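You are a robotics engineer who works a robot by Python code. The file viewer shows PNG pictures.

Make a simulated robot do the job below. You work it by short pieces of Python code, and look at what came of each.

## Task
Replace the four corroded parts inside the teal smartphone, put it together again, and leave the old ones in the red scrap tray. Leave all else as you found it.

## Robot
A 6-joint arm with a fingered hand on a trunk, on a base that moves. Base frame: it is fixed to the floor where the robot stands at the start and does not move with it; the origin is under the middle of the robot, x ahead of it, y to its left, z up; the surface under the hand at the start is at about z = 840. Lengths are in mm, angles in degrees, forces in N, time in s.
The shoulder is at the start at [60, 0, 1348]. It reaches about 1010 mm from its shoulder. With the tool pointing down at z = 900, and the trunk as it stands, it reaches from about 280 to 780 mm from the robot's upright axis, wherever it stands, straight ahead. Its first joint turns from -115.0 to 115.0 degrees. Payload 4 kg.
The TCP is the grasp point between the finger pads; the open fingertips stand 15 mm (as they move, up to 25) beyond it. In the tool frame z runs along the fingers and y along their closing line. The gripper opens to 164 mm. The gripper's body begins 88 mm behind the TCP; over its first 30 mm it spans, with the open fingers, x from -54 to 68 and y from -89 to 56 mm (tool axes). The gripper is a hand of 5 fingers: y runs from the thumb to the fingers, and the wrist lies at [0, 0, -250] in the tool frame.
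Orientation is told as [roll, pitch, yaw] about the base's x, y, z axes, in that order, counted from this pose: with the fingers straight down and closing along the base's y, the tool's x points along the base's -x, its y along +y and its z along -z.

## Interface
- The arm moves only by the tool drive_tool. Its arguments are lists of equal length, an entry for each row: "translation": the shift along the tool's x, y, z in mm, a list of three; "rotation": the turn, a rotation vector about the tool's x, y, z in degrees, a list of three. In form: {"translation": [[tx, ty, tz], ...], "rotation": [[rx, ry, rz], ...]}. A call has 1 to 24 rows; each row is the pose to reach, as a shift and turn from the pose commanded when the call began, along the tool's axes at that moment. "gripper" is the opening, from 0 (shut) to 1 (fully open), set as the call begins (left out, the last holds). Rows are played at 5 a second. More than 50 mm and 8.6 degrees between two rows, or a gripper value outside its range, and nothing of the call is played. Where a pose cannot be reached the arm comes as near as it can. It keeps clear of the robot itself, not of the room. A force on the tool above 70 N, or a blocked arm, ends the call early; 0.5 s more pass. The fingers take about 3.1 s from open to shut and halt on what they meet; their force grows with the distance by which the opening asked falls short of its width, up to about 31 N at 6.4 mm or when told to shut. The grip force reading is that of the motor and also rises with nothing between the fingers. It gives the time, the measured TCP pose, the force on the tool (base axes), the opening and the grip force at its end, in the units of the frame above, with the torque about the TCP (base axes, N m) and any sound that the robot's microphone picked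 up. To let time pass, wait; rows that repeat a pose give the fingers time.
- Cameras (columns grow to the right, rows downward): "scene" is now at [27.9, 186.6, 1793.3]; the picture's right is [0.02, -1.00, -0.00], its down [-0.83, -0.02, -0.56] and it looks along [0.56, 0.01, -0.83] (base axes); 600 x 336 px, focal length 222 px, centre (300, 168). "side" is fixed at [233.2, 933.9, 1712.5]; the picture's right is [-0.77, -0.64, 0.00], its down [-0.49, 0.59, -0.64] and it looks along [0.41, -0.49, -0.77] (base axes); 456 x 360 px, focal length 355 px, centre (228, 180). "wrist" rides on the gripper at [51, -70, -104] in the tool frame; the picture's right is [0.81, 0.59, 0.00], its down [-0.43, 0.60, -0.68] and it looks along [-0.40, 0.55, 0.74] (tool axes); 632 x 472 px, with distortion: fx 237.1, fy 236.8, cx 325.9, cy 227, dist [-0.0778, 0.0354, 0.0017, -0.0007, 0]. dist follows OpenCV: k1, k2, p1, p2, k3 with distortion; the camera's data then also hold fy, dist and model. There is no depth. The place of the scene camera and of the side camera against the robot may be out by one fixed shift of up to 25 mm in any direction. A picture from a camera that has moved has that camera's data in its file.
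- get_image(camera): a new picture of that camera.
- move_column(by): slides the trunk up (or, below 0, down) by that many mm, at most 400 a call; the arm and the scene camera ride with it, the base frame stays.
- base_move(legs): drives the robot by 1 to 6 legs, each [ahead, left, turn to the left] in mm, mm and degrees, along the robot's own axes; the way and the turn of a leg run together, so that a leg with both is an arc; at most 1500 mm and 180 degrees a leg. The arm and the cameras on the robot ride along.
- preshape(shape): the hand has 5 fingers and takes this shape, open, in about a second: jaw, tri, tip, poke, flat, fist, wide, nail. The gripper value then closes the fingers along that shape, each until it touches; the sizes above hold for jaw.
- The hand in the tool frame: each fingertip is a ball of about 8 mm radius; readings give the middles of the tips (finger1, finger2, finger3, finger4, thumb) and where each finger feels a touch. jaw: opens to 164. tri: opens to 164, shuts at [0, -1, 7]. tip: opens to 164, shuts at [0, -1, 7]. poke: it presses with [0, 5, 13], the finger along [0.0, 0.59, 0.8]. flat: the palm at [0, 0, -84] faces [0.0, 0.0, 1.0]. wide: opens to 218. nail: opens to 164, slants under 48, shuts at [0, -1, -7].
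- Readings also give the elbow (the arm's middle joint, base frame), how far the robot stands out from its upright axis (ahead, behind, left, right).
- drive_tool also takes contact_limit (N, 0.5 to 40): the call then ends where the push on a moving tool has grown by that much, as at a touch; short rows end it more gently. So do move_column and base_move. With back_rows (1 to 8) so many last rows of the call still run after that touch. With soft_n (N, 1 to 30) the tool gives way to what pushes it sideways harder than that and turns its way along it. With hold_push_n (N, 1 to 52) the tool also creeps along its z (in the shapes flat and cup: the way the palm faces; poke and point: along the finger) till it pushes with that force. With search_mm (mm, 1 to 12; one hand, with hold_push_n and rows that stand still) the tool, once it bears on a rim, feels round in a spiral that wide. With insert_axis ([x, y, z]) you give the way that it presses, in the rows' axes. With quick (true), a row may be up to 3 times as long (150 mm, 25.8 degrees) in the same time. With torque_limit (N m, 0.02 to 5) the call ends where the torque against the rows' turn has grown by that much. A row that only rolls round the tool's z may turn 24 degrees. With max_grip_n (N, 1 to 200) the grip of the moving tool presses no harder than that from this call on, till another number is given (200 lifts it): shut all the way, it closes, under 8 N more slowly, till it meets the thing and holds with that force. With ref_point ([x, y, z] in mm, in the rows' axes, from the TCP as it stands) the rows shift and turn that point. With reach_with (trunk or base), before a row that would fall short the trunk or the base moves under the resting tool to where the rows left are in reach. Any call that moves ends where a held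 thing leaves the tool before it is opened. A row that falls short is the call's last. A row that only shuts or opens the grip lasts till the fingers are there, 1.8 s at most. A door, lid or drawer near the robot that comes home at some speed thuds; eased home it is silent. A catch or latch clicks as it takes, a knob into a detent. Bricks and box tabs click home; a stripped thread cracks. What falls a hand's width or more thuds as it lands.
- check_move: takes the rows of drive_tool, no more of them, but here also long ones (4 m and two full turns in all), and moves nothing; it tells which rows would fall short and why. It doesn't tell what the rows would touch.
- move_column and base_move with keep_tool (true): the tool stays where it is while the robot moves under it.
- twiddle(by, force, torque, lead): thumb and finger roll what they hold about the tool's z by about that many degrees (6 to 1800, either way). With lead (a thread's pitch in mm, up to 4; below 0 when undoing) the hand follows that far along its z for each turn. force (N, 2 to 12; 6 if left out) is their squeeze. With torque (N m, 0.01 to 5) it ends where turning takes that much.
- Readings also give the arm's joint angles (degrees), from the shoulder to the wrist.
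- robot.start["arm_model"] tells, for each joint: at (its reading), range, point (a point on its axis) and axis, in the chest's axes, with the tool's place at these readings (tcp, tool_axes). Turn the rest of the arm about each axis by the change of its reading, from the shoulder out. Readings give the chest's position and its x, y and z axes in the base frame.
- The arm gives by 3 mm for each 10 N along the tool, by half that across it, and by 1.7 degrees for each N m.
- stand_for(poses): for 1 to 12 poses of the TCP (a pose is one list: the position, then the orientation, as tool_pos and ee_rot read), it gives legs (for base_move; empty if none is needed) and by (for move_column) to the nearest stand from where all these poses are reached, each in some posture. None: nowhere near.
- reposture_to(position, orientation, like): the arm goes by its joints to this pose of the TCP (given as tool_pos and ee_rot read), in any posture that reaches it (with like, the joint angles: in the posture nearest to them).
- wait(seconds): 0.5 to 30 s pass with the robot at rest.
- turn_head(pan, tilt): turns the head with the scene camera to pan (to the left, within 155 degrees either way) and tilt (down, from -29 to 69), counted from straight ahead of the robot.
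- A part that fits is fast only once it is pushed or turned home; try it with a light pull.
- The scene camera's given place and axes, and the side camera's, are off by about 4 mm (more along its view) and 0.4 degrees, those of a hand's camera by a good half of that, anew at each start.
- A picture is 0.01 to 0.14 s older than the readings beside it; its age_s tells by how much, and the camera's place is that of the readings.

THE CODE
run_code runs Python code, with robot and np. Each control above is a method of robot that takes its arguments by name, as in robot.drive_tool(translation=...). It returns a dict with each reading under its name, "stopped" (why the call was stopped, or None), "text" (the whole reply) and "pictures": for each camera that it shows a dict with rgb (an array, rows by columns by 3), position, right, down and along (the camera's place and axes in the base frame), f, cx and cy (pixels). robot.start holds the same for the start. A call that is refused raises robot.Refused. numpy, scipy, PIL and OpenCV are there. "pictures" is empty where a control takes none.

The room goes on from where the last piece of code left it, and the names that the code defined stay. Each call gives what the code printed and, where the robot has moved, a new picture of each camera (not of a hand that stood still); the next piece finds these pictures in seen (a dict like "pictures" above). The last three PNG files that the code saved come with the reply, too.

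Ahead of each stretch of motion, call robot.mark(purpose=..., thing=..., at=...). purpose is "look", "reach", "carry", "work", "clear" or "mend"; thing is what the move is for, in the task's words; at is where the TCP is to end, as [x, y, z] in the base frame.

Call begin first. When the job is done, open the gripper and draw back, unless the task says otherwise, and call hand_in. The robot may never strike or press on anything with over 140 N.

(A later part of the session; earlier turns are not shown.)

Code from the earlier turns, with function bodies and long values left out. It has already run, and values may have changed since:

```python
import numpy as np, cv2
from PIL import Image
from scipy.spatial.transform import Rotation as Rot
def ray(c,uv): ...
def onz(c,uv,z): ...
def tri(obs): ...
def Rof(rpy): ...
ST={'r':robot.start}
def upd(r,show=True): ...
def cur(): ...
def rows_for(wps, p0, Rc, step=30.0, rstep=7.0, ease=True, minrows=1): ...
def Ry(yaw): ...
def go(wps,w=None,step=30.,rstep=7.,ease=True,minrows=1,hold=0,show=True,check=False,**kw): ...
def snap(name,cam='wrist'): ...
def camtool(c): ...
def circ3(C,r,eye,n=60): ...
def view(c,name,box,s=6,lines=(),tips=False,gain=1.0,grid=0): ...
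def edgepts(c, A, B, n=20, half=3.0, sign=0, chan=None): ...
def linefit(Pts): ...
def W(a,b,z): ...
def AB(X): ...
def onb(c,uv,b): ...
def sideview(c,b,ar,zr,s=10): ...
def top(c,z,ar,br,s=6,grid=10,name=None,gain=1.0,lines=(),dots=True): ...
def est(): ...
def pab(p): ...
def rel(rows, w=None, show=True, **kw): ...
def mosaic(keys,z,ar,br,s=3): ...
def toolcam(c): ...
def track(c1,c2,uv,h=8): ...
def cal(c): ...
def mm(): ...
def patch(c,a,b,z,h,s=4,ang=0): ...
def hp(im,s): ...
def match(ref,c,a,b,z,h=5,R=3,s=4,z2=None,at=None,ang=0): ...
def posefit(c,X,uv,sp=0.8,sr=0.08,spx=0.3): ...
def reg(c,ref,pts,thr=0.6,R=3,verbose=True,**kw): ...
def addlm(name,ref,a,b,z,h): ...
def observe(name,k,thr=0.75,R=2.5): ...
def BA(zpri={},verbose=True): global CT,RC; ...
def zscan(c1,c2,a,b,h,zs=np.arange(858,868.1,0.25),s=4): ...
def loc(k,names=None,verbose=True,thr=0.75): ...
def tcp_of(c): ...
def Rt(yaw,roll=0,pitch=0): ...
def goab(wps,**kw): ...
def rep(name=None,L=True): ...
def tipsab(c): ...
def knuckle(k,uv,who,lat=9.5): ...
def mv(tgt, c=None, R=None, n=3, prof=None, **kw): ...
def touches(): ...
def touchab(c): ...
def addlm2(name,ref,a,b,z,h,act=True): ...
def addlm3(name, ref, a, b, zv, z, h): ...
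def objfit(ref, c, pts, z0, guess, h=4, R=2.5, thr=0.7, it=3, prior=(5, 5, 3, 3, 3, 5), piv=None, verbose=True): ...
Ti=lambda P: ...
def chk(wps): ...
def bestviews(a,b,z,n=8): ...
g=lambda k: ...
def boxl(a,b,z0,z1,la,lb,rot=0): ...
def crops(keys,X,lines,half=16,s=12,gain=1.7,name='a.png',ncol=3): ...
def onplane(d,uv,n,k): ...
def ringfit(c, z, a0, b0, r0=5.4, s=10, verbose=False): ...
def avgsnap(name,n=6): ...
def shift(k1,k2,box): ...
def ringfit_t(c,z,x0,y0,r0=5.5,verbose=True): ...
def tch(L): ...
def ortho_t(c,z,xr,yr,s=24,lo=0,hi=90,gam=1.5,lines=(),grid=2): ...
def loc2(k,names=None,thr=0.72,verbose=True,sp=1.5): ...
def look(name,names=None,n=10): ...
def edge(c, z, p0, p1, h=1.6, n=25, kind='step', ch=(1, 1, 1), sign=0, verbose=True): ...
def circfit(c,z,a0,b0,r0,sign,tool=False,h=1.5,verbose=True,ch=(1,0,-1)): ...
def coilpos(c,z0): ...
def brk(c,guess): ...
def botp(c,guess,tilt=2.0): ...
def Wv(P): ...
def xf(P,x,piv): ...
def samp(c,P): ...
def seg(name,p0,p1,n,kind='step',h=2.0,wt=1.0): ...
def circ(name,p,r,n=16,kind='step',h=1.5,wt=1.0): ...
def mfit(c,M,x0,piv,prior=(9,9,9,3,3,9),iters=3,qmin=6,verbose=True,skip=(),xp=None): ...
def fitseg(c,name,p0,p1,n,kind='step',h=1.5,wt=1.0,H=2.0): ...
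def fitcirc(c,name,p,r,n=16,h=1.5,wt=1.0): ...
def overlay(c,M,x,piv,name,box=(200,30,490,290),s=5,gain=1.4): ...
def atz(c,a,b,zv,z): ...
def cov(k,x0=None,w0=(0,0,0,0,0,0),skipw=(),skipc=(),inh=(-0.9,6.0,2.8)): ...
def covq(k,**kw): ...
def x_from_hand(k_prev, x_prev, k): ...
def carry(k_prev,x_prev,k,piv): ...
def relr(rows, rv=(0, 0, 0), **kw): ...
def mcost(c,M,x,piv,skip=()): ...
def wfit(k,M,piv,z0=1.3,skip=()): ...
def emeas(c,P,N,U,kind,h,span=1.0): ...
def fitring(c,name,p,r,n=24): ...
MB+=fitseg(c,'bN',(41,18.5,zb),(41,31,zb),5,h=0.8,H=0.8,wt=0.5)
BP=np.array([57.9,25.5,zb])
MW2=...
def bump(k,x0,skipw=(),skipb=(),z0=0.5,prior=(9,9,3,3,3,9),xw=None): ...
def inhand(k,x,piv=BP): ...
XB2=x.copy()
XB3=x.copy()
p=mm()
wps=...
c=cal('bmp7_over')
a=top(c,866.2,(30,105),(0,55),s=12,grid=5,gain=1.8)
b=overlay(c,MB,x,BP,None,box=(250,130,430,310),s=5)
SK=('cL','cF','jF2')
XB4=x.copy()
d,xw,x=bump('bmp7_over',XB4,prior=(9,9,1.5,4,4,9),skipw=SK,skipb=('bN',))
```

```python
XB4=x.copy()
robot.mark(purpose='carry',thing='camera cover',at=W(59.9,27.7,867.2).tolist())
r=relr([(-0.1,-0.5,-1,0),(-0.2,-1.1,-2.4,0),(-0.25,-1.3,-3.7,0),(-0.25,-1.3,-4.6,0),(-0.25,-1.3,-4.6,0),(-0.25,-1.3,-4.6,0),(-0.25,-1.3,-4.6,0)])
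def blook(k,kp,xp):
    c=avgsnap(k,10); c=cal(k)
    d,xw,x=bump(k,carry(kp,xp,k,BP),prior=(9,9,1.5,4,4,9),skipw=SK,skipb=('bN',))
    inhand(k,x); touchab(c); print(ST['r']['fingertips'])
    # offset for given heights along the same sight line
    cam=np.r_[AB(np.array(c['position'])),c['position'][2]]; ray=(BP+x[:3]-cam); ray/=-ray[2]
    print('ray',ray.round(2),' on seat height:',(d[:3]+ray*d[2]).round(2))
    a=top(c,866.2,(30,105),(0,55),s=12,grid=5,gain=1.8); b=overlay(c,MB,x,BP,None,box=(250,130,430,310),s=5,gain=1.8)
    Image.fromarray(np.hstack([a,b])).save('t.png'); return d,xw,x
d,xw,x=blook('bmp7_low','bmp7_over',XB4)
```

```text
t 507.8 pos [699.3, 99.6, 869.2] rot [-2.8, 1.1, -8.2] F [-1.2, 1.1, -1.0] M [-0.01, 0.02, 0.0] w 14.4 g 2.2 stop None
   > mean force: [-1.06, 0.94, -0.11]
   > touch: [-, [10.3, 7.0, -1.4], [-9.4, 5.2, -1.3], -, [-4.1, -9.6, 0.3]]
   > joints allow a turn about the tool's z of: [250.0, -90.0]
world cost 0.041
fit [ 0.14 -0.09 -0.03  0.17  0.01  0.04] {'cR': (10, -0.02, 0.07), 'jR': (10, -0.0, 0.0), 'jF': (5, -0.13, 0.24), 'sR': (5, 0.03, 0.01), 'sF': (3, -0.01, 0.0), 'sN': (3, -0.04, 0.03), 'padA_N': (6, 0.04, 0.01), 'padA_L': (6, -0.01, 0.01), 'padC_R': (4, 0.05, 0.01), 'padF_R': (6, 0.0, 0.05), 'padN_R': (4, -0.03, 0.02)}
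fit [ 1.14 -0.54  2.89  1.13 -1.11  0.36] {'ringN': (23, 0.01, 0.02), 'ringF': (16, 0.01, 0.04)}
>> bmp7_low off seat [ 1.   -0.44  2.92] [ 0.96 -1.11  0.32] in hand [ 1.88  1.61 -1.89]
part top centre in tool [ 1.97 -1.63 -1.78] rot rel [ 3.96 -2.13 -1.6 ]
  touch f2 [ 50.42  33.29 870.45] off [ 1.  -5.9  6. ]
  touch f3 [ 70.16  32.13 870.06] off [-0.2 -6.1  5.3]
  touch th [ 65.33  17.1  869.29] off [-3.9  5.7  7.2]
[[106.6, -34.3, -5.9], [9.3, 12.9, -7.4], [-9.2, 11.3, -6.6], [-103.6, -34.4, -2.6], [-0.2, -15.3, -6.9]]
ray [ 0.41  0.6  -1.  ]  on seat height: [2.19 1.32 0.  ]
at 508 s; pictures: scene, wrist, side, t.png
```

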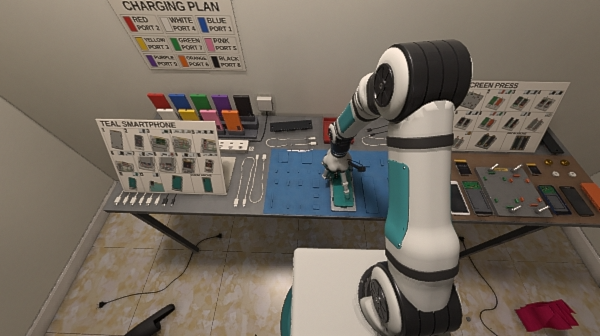

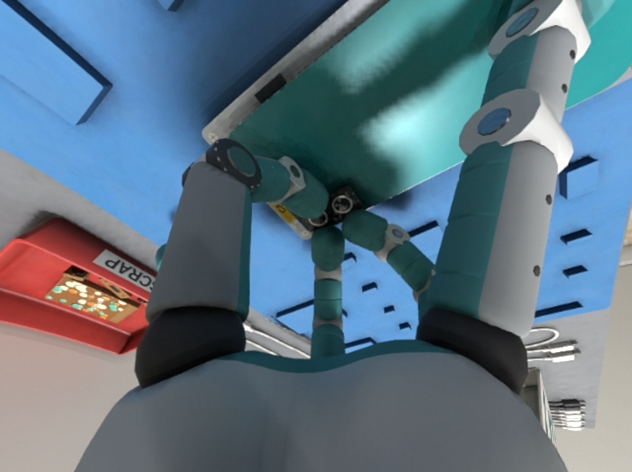

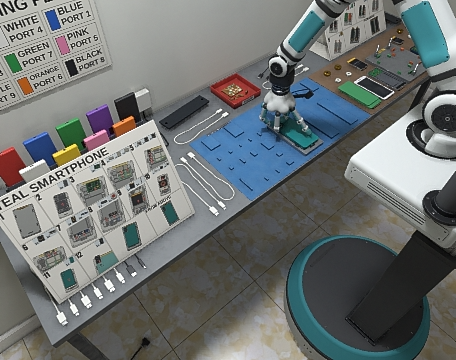

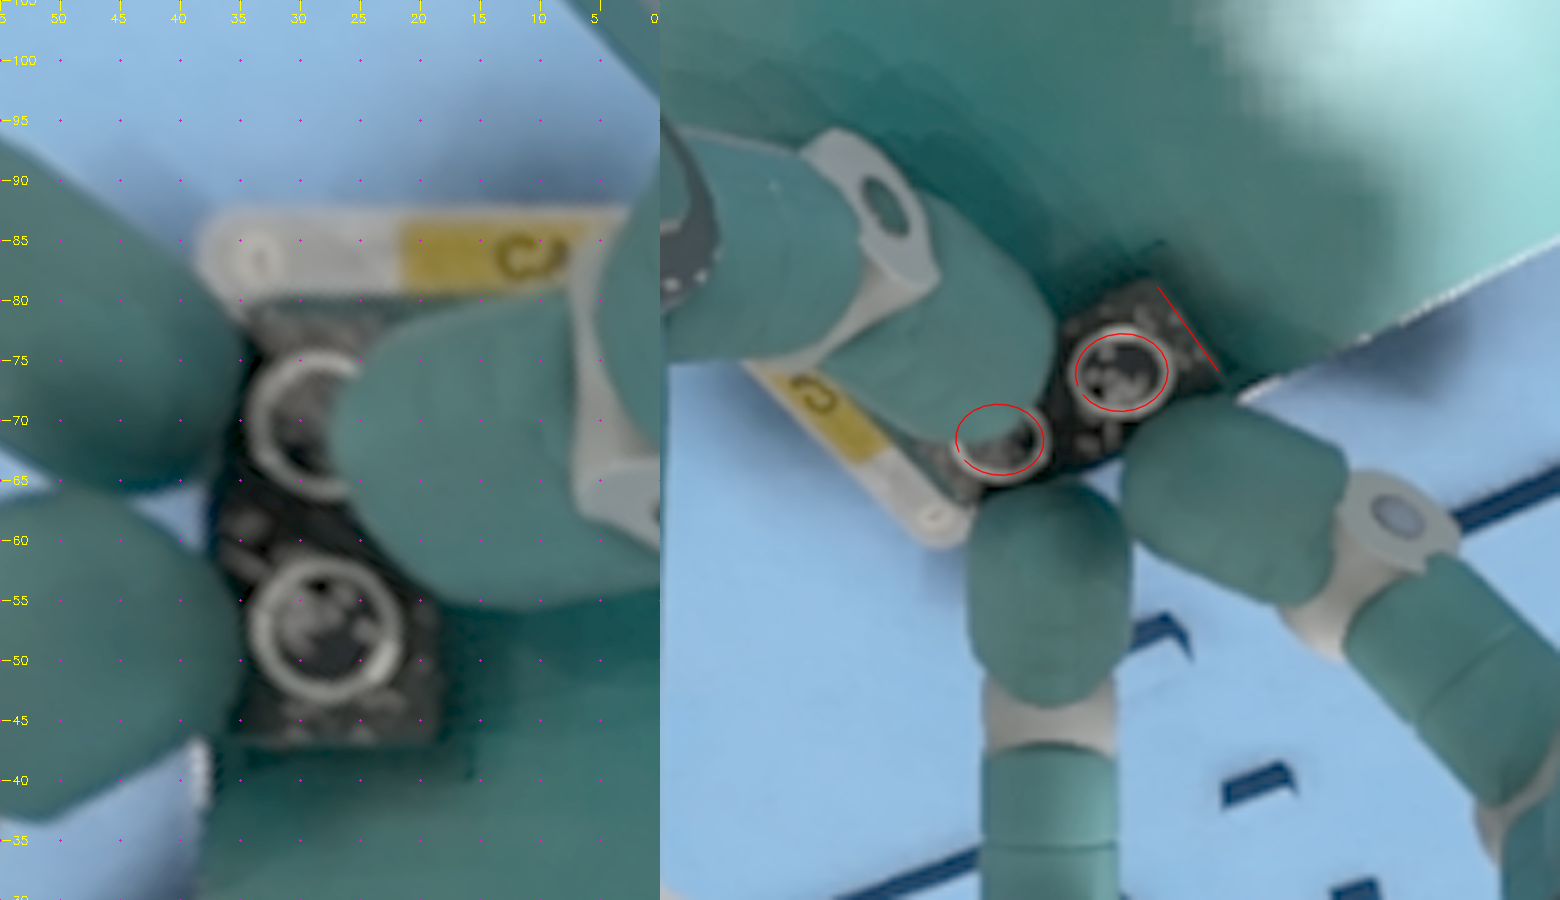

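```python
XB5=x.copy()
r=relr([(-0.3,0.25,-0.6,0),(-0.6,0.45,-1.3,0),(-0.6,0.45,-1.9,0),(-0.6,0.45,-1.9,0),(-0.6,0.45,-1.9,0),(-0.6,0.45,-1.9,0)])
d,xw,x=blook('bmp7_low2','bmp7_low',XB5)
```

```text
t 509.1 pos [699.2, 101.8, 867.5] rot [-2.8, 1.1, -8.2] F [-0.8, -0.4, 1.6] M [0.03, -0.01, -0.01] w 14.7 g 2.3 stop None
   > mean force: [-0.23, -0.86, 0.65]
   > touch: [-, [9.0, 7.0, -1.6], [-8.8, 6.1, -2.2], -, [-4.2, -10.0, 0.0]]
   > joints allow a turn about the tool's z of: [250.0, -90.0]
world cost 0.033
fit [ 0.63  0.54  0.34  0.15 -0.01 -0.  ] {'cR': (10, 0.0, 0.02), 'jR': (10, -0.02, 0.01), 'jF': (5, -0.13, 0.13), 'sR': (5, 0.01, 0.01), 'sF': (3, 0.0, 0.01), 'sN': (3, 0.01, 0.0), 'padA_N': (6, 0.05, 0.01), 'padA_L': (6, 0.04, 0.01), 'padC_R': (4, 0.03, 0.03), 'padF_R': (6, 0.04, 0.08), 'padN_R': (4, -0.04, 0.03)}
fit [0.78 1.47 1.42 1.37 0.   0.34] {'ringN': (24, -0.0, 0.03), 'ringF': (16, 0.01, 0.02)}
>> bmp7_low2 off seat [0.15 0.93 1.08] [1.21 0.02 0.35] in hand [ 1.76  1.75 -2.12]
part top centre in tool [ 1.85 -1.79 -2.  ] rot rel [ 4.2  -1.02 -1.56]
  touch f2 [ 51.24  35.49 868.93] off [-0.3 -5.9  5.8]
  touch f3 [ 69.07  35.2  869.23] off [ 0.4 -5.2  4.4]
  touch th [ 64.96  18.87 867.91] off [-4.   5.3  6.9]
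[[106.6, -34.3, -5.9], [9.3, 12.9, -7.4], [-9.2, 11.3, -6.6], [-103.6, -34.4, -2.6], [-0.2, -15.3, -6.9]]
ray [ 0.41  0.6  -1.  ]  on seat height: [0.59 1.58 0.  ]
at 509 s; pictures: scene, wrist, side, t.png
```

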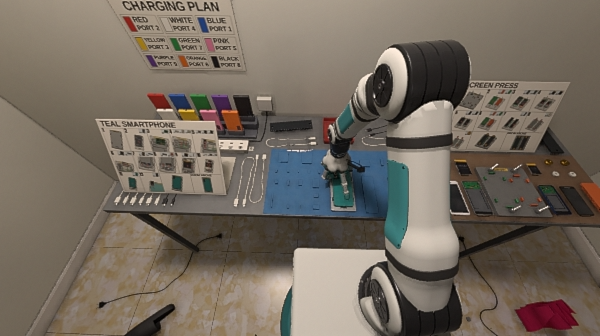

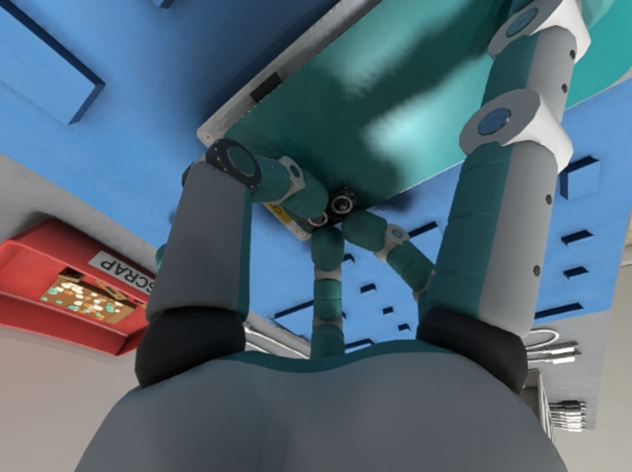

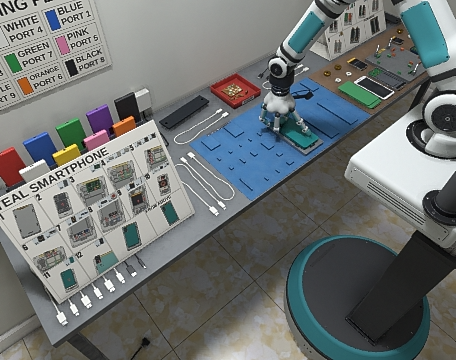

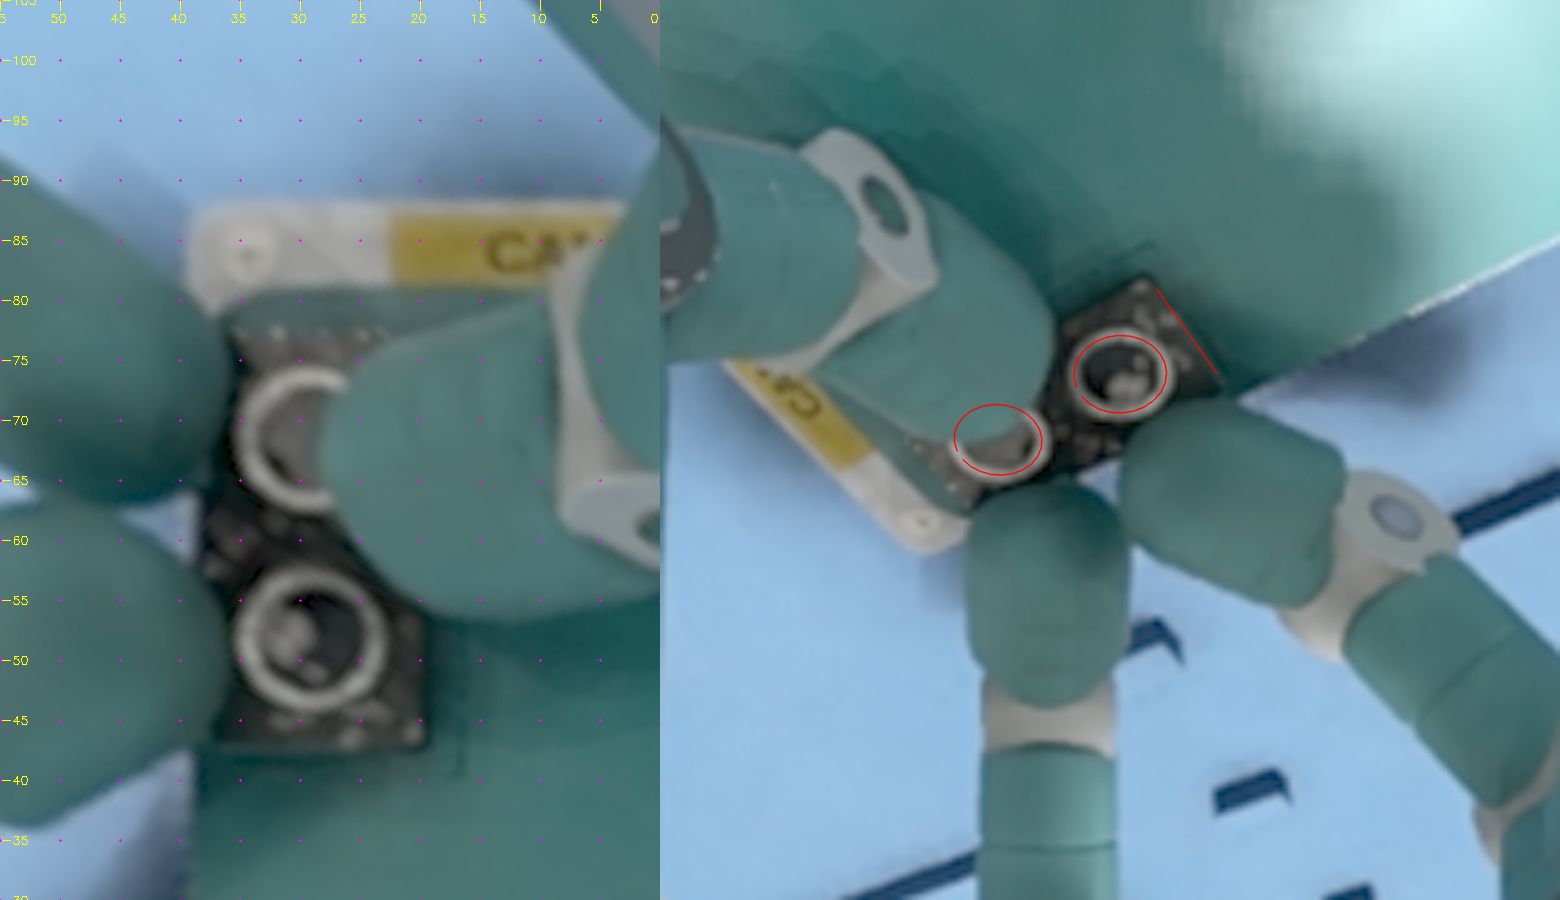

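```python
XB6=x.copy()
robot.mark(purpose='work',thing='camera cover (seat in its rim)',at=W(59.9,27.7,866.5).tolist())
r=relr([(0,-0.2,-0.2,0),(0,-0.4,-0.5,0),(0,-0.45,-0.9,0),(0,-0.45,-0.9,0),(0,-0.45,-0.9,0),(0,-0.45,-0.9,0)])
d,xw,x=blook('bmp7_in','bmp7_low2',XB6)
```

```text
t 510.4 pos [699.0, 101.7, 867.3] rot [-2.8, 1.1, -8.2] F [0.8, -0.1, 3.3] M [0.0, 0.01, 0.01] w 14.8 g 2.5 stop None
   > mean force: [-0.28, -0.06, 1.94]
   > touch: [-, [8.8, 7.3, -2.2], [-9.3, 6.3, -1.9], -, [-3.5, -10.1, 0.0]]
   > joints allow a turn about the tool's z of: [250.0, -90.0]
world cost 0.037
fit [0.53 0.51 0.36 0.14 0.01 0.02] {'cR': (10, -0.01, 0.01), 'jR': (10, -0.02, 0.01), 'jF': (5, -0.09, 0.05), 'sR': (5, 0.01, 0.01), 'sF': (3, 0.01, 0.01), 'sN': (3, -0.05, 0.02), 'padA_N': (6, 0.05, 0.0), 'padA_L': (6, 0.01, 0.01), 'padC_R': (4, 0.04, 0.03), 'padF_R': (6, 0.05, 0.08), 'padN_R': (4, -0.02, 0.04)}
fit [ 0.63  1.37  1.27  1.41 -0.13  0.23] {'ringN': (24, 0.01, 0.02), 'ringF': (16, 0.0, 0.02)}
>> bmp7_in off seat [0.11 0.86 0.91] [ 1.28 -0.14  0.21] in hand [ 1.73  1.71 -2.17]
part top centre in tool [ 1.82 -1.76 -2.05] rot rel [ 4.25 -1.15 -1.68]
  touch f2 [ 51.26  35.69 869.31] off [-0.5 -5.6  5.2]
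  touch f3 [ 69.37  35.27 868.71] off [-0.4 -5.2  6.5]
  touch th [ 64.09  18.61 867.73] off [-3.3  5.2  6.9]
[[106.6, -34.3, -5.9], [9.3, 12.9, -7.4], [-8.9, 11.5, -8.4], [-103.6, -34.4, -2.6], [-0.2, -15.3, -6.9]]
ray [ 0.41  0.6  -1.  ]  on seat height: [0.48 1.41 0.  ]
at 510 s; pictures: scene, wrist, side, t.png
```

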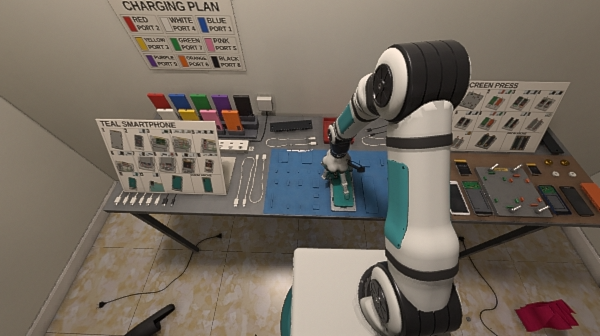

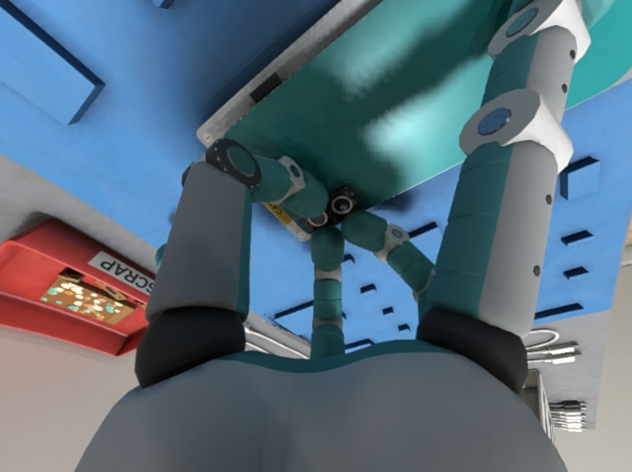

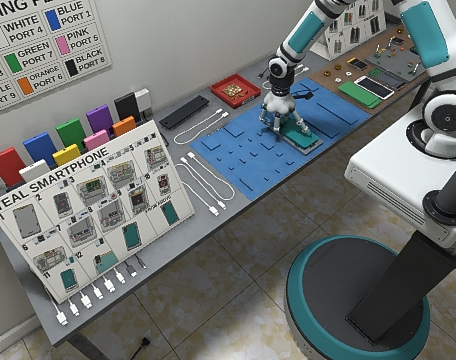

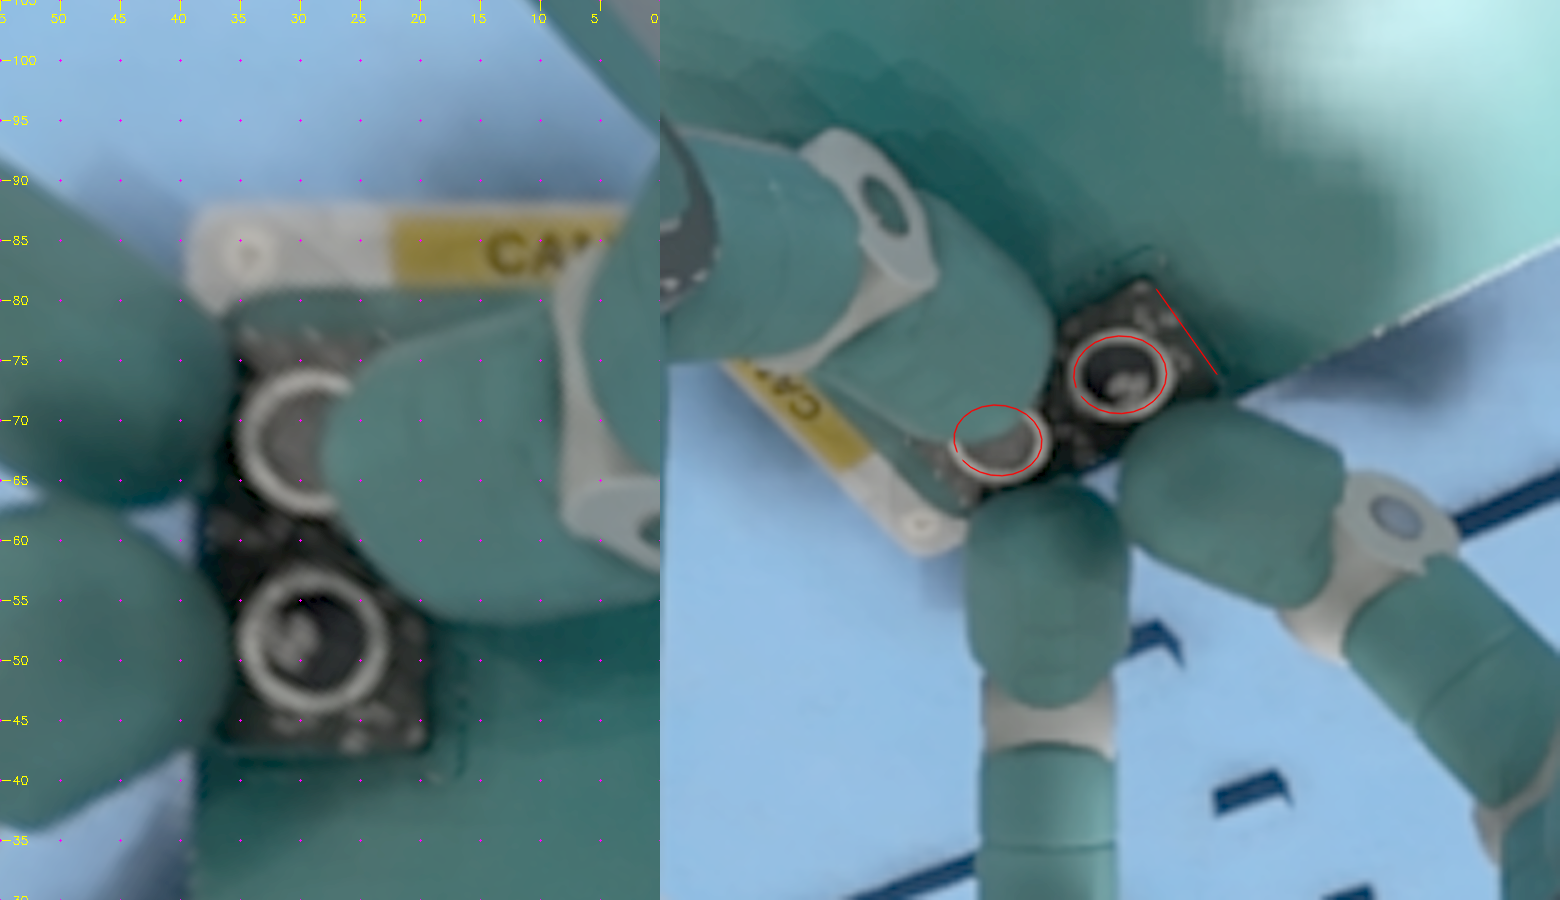

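```python
XB7=x.copy()
r=relr([(0,-0.3,0.25,0),(0,-0.6,0.3,0),(0,-0.8,0.3,0),(0,-0.8,0.3,0),(0,-0.8,0.3,0),(0,-0.8,0.3,0)])
d,xw,x=blook('bmp7_in2','bmp7_in',XB7)
```

```text
t 511.7 pos [698.7, 100.4, 867.2] rot [-2.8, 1.1, -8.2] F [-0.4, -0.2, 2.0] M [0.01, -0.01, -0.01] w 14.8 g 2.6 stop None
   > mean force: [-0.98, 0.37, 2.47]
   > touch: [-, [8.7, 6.7, -1.5], [-9.2, 6.5, -2.6], -, [-3.6, -10.1, 0.3]]
   > joints allow a turn about the tool's z of: [250.0, -90.0]
world cost 0.038
fit [ 0.06  0.05  0.31  0.15 -0.02  0.03] {'cR': (10, -0.03, 0.02), 'jR': (10, -0.01, 0.0), 'jF': (5, -0.11, 0.16), 'sR': (5, 0.02, 0.01), 'sF': (3, -0.02, 0.02), 'sN': (3, -0.01, 0.06), 'padA_N': (6, 0.06, 0.01), 'padA_L': (6, 0.0, 0.01), 'padC_R': (4, 0.06, 0.03), 'padF_R': (6, 0.06, 0.08), 'padN_R': (4, -0.07, 0.05)}
fit [ 0.71  0.28  0.83  2.13 -0.49  0.1 ] {'ringN': (24, 0.01, 0.02), 'ringF': (16, 0.0, 0.01)}
>> bmp7_in2 off seat [0.64 0.23 0.52] [ 1.98 -0.47  0.08] in hand [ 1.58  1.47 -1.83]
part top centre in tool [ 1.66 -1.5  -1.72] rot rel [ 4.96 -1.5  -1.83]
  touch f2 [ 51.3   33.73 868.54] off [-0.6 -6.2  5.9]
  touch f3 [ 69.21  34.16 869.3 ] off [-0.3 -5.   5.8]
  touch th [ 64.11  17.27 867.32] off [-3.4  5.2  7.2]
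[[106.6, -34.3, -5.9], [9.3, 12.9, -7.4], [-8.9, 11.5, -8.4], [-103.6, -34.4, -2.6], [-0.2, -15.3, -6.9]]
ray [ 0.41  0.6  -1.  ]  on seat height: [0.86 0.55 0.  ]
at 512 s; pictures: scene, wrist, side, t.png
```

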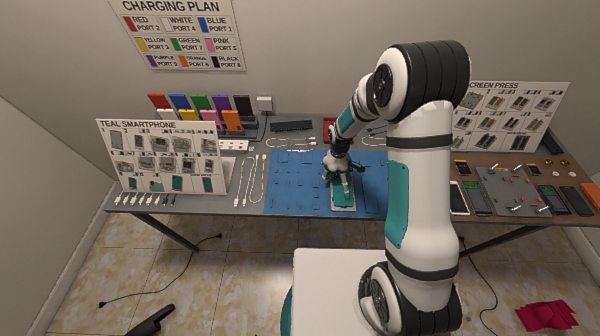

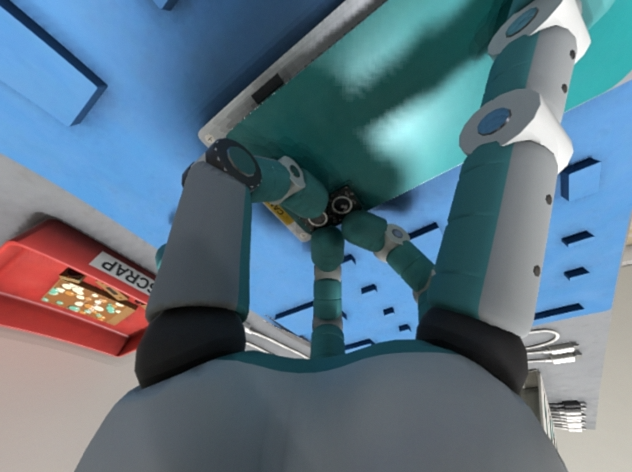

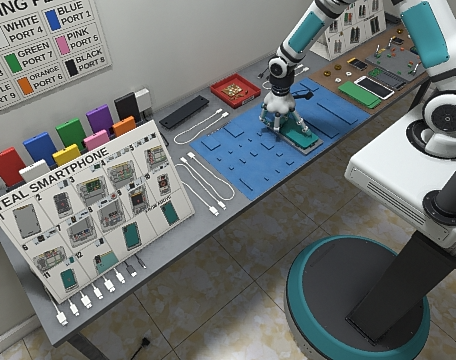

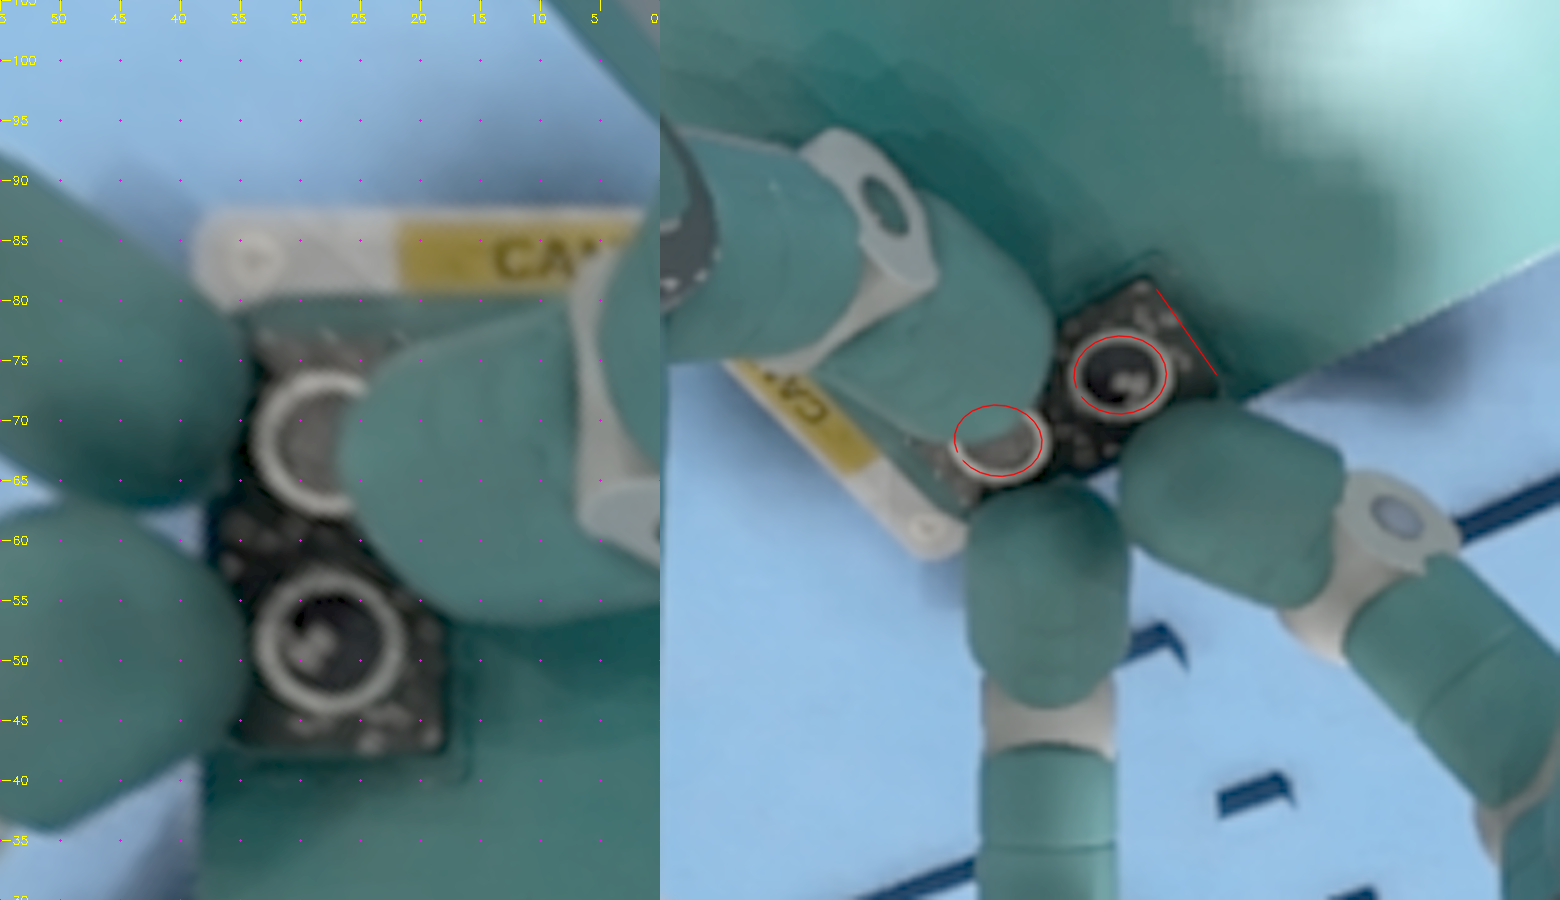

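```python
XB8=x.copy()
r=relr([(-0.3,0,0.1,0),(-0.55,0,0.15,0),(-0.55,0,0.15,0),(-0.55,0,0.15,0),(-0.55,0,0.15,0)])
d,xw,x=blook('bmp7_in3','bmp7_in2',XB8)
```

```text
t 512.8 pos [698.4, 100.5, 866.7] rot [-2.8, 1.1, -8.2] F [0.5, 0.0, 2.8] M [-0.01, -0.02, -0.01] w 15.0 g 2.5 stop None
   > mean force: [0.43, -0.03, 2.61]
   > touch: [-, [9.2, 7.3, -1.9], [-8.9, 6.1, -1.9], -, [-3.5, -9.7, -0.3]]
   > joints allow a turn about the tool's z of: [250.0, -90.0]
world cost 0.040
fit [ 0.29  0.23 -0.19  0.13  0.05  0.05] {'cR': (10, -0.02, 0.05), 'jR': (10, -0.01, 0.01), 'jF': (5, -0.04, 0.1), 'sR': (5, 0.01, 0.01), 'sF': (3, -0.02, 0.01), 'sN': (3, -0.03, 0.02), 'padA_N': (6, 0.05, 0.01), 'padA_L': (6, -0.01, 0.01), 'padC_R': (4, 0.05, 0.03), 'padF_R': (6, 0.01, 0.08), 'padN_R': (4, -0.03, 0.01)}
fit [ 0.46  0.32  0.42  2.5  -0.62 -0.72] {'ringN': (24, 0.01, 0.03), 'ringF': (16, -0.0, 0.04)}
>> bmp7_in3 off seat [0.16 0.08 0.61] [ 2.37 -0.68 -0.77] in hand [ 1.51  1.48 -1.92]
part top centre in tool [ 1.6  -1.52 -1.82] rot rel [ 5.34 -1.59 -2.65]
  touch f2 [ 50.47  34.38 868.42] off [-0.1 -5.6  5.5]
  touch f3 [ 68.6   33.77 868.13] off [ 0.  -5.4  6.5]
  touch th [ 63.7   17.74 867.41] off [-3.3  5.6  6.6]
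[[106.6, -34.3, -5.9], [9.3, 12.9, -7.4], [-8.9, 11.5, -8.4], [-103.6, -34.4, -2.6], [-0.2, -15.3, -6.9]]
ray [ 0.41  0.61 -1.  ]  on seat height: [0.41 0.45 0.  ]
at 513 s; pictures: scene, wrist, side, t.png
```

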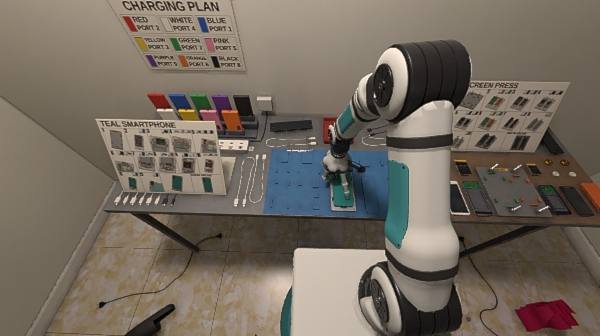

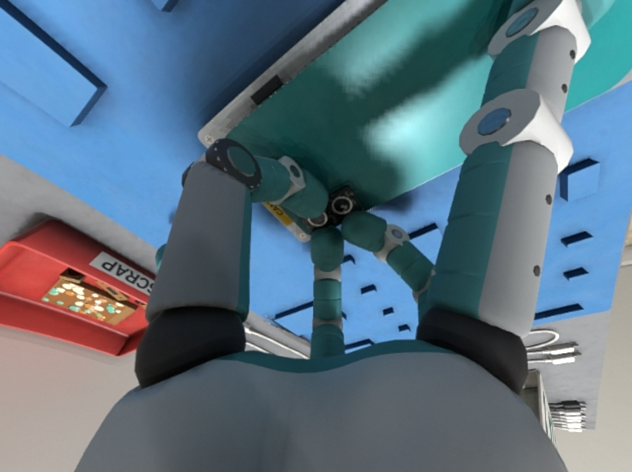

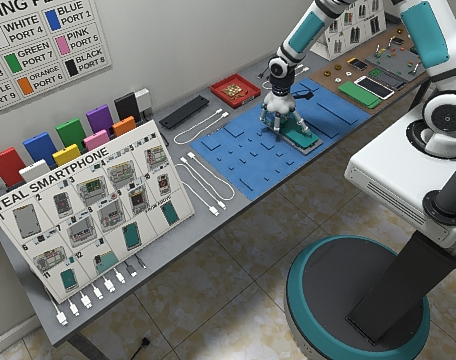

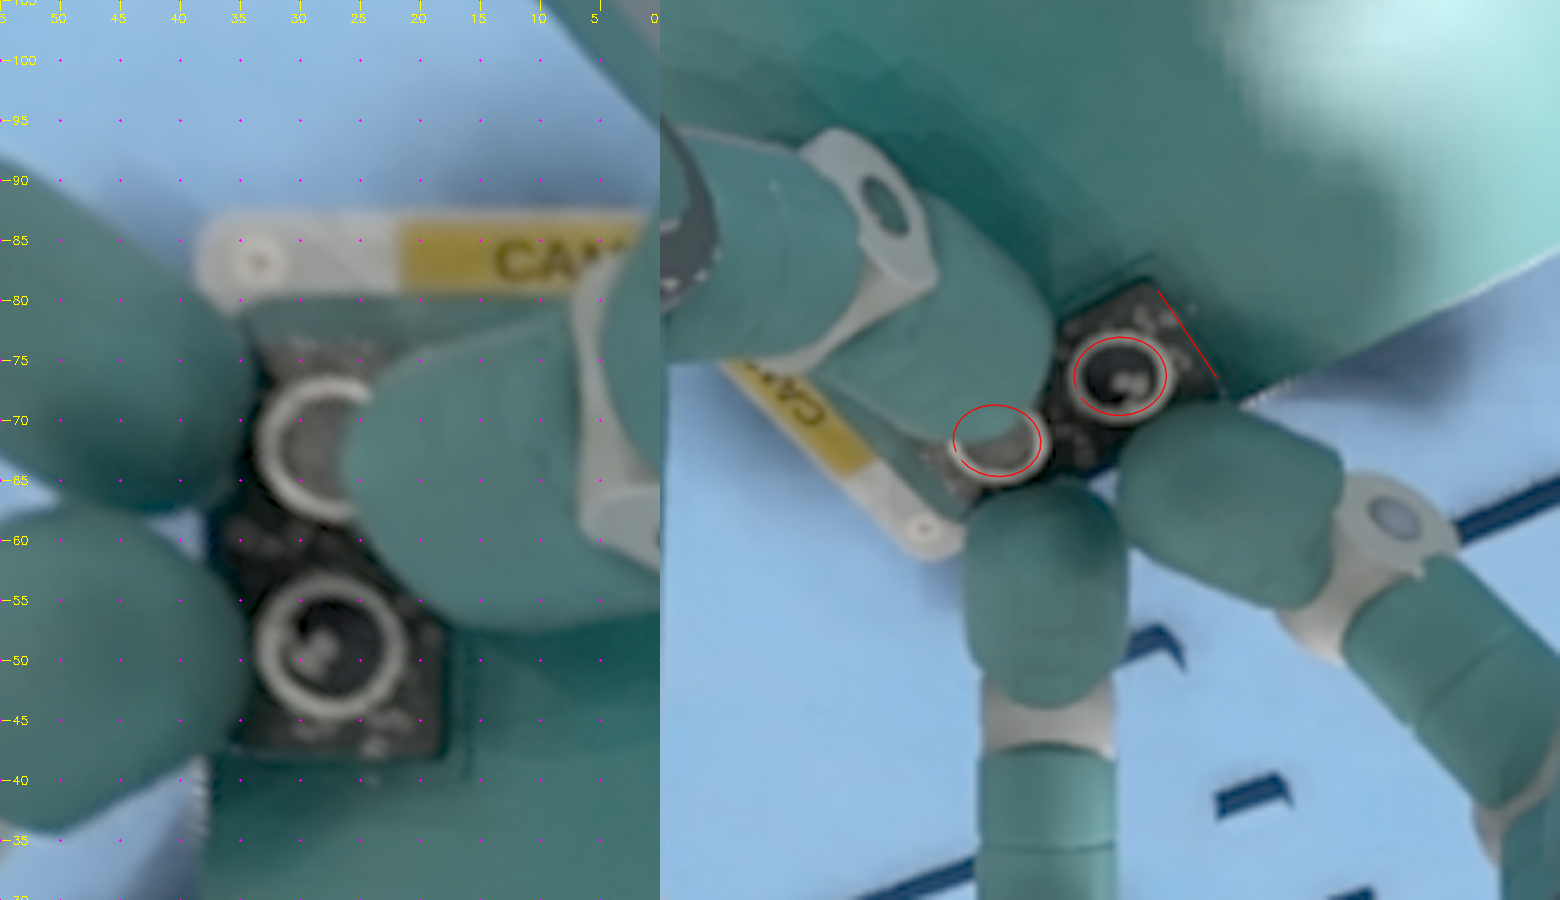

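```python
XB9=x.copy()
robot.mark(purpose='clear',thing='camera cover',at=W(59.4,27.2,872).tolist())
r=relr([(0,0,0.3,0),(0,0,0.6,0),(0,0,0.8,0),(0,0,2,0),(0,0,4,0),(0,0,5.5,0),(0,0,5.5,0),(0,0,5.5,0)],w=25,max_grip_n=200)
c=avgsnap('bmp7_rel',10); c=cal('bmp7_rel')
d,xw,x=bump('bmp7_rel',np.array([0.3,0.3,0,0,0,0]),prior=(9,9,1.5,4,4,9),skipw=SK)
cam=np.r_[AB(np.array(c['position'])),c['position'][2]]; ray=(BP+x[:3]-cam); ray/=-ray[2]; print('on seat height',(d[:3]+ray*d[2]).round(2))
a=top(c,866.2,(30,105),(0,55),s=12,grid=5,gain=1.8); b=top(cal('bump_touch'),866.2,(30,105),(0,55),s=12,grid=5,gain=1.8)
Image.fromarray(np.hstack([a,b])).save('t.png')
```

```text
t 515.4 pos [697.6, 100.8, 871.5] rot [-2.8, 1.1, -8.2] F [0.0, -0.5, -0.3] M [-0.01, 0.02, -0.02] w 25.1 g 0.1 stop None
   > mean force: [0.31, -0.2, 0.2]
   > joints allow a turn about the tool's z of: [250.0, -90.0]
world cost 0.043
fit [0.32 0.8  0.93 0.14 0.04 0.06] {'cR': (10, -0.03, 0.02), 'jR': (10, -0.01, 0.01), 'jF': (5, 0.06, 0.05), 'sR': (5, 0.01, 0.01), 'sF': (3, 0.01, 0.02), 'sN': (3, -0.07, 0.0), 'padA_N': (6, 0.04, 0.01), 'padA_L': (6, -0.05, 0.01), 'padC_R': (4, 0.05, 0.01), 'padF_R': (6, 0.06, 0.09), 'padN_R': (4, 0.04, 0.01)}
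fit [ 0.64  1.1   1.33  0.05 -1.38 -1.92] {'ringN': (24, -0.01, 0.03), 'ringF': (22, 0.02, 0.03), 'bN': (4, 0.0, 0.23)}
>> bmp7_rel off seat [0.32 0.3  0.41] [-0.09 -1.42 -1.98] in hand [0.49 0.85 1.97]
on seat height [0.48 0.54 0.  ]
at 515 s; pictures: scene, wrist, side, t.png
```

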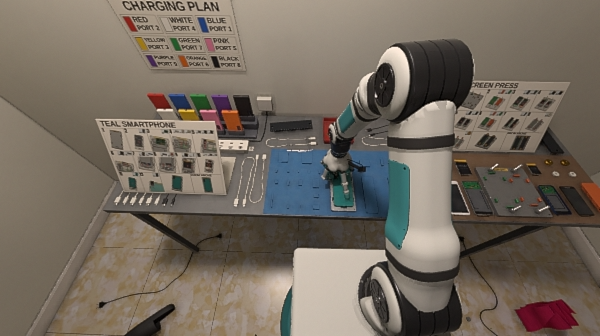

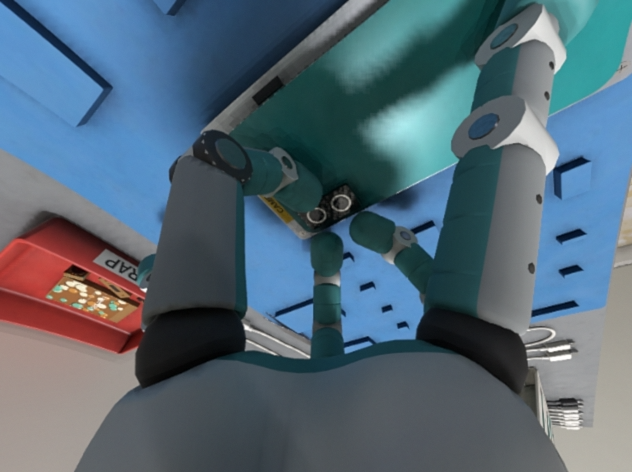

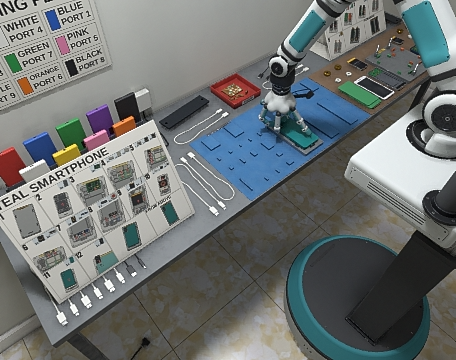

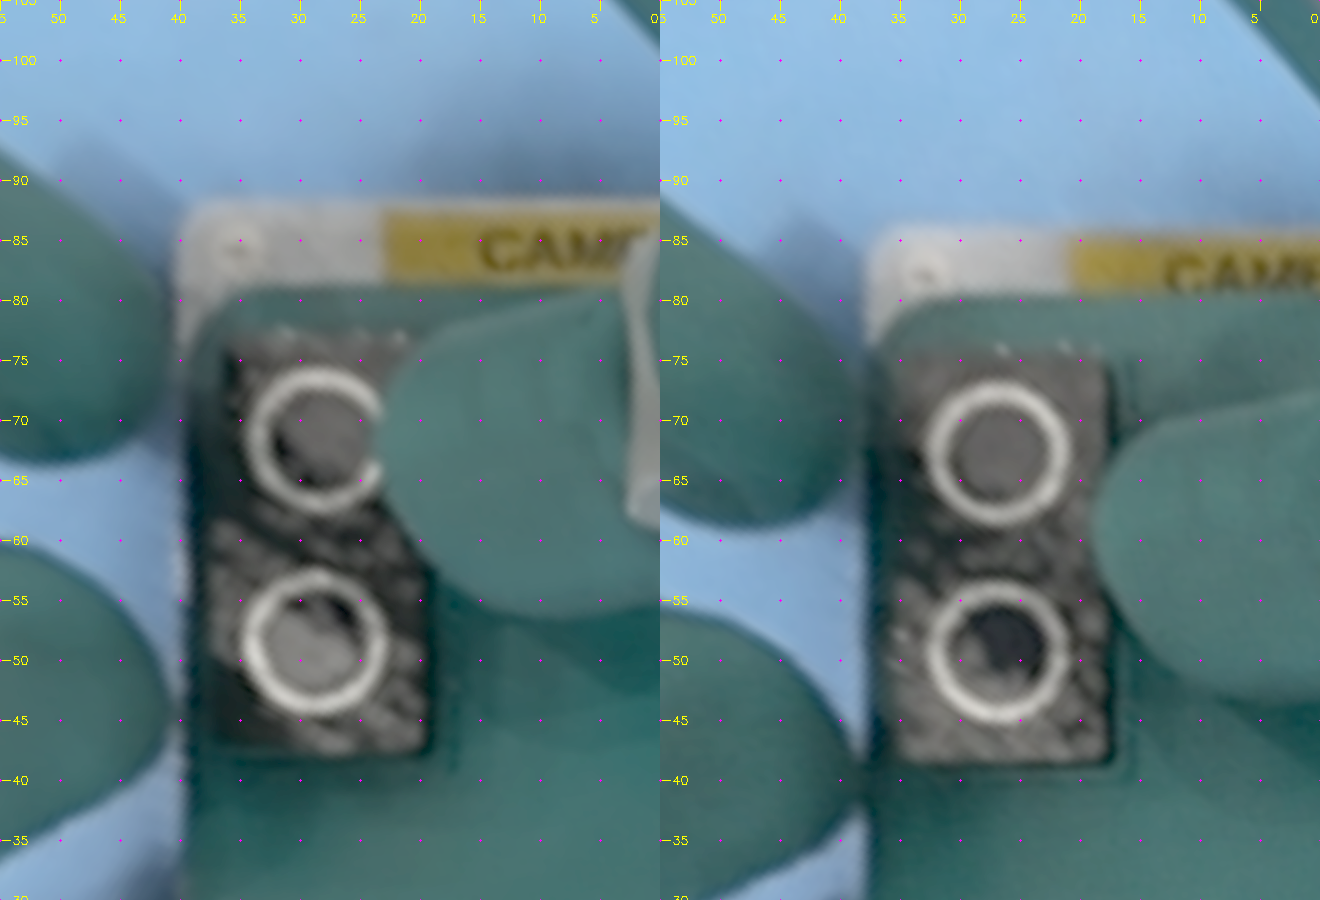

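```python
Rw=Rot.from_euler('xyz',xw[3:],degrees=True); tp=tcp_of(c)[0]; tpt=Rw.inv().apply(tp-BP-xw[:3])+BP
T=tipsab(c); Tt=Rw.inv().apply(T-BP-xw[:3])+BP; print(tpt.round(2),Tt.round(1))
mid=(Tt[1]+Tt[2])/2; da,db=BP[0]-mid[0],BP[1]+0.6-mid[1]; print(da,db)
robot.mark(purpose='work',thing='camera cover (press home)',at=W(tp[0]+da,tp[1]+db,868.5).tolist())
r=relr([(0,-1,1.8,0),(da*.3,db*.3,3,0),(da*.7,db*.7,3.2,0),(da,db,3,0),(da,db,2,0),(da,db,1.5,0),(da,db,1.5,0),(da,db,1.5,0)])
c=avgsnap('bmp7_pre',10); c=cal('bmp7_pre')
xw=wfit('bmp7_pre',MW2,BP,z0=0.5,skip=SK); xw=mfit(c,MW2,xw,BP,prior=(2,2,2,.1,.1,.2),iters=2,skip=SK,xp=np.zeros(6))
Rw=Rot.from_euler('xyz',xw[3:],degrees=True); Tt=Rw.inv().apply(tipsab(c)-BP-xw[:3])+BP; print(Tt.round(1))
top(c,866.2,(30,105),(0,55),s=12,grid=5,gain=1.8,name='t.png');
```

```text
[ 58.71  26.66 870.57] [[-45.4 -10.8 878. ]
 [ 46.3  43.7 876.6]
 [ 70.3  43.6 877.9]
 [171.9  -4.9 880.6]
 [ 60.8   7.  878.4]]
-0.4048794564828384 -17.57562918167769
t 517.1 pos [694.1, 82.5, 872.7] rot [-2.8, 1.1, -8.2] F [-0.3, -0.2, -0.8] M [0.0, 0.01, -0.03] w 25.1 g 0.2 stop None
   > mean force: [0.37, 0.17, 0.24]
   > joints allow a turn about the tool's z of: [250.0, -90.0]
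world cost 0.109
fit [ 0.31 -1.18  0.21  0.17  0.02  0.08] {'cR': (10, -0.88, 0.21), 'jR': (10, 0.06, 0.08), 'jF': (5, 0.08, 0.17), 'sR': (5, -0.07, 0.04), 'sF': (3, -0.08, 0.0), 'sN': (3, 0.03, 0.12), 'padA_N': (6, 0.01, 0.0), 'padA_L': (6, 0.07, 0.0), 'padC_R': (4, 0.11, 0.03), 'padF_R': (5, 0.05, 0.06), 'padN_R': (4, -0.0, 0.04)}
[[-45.6 -27.4 880. ]
 [ 46.   27.1 878.6]
 [ 70.1  27.  879.9]
 [171.7 -22.2 883.6]
 [ 60.5  -9.7 880.4]]
at 517 s; pictures: scene, wrist, side, t.png
```

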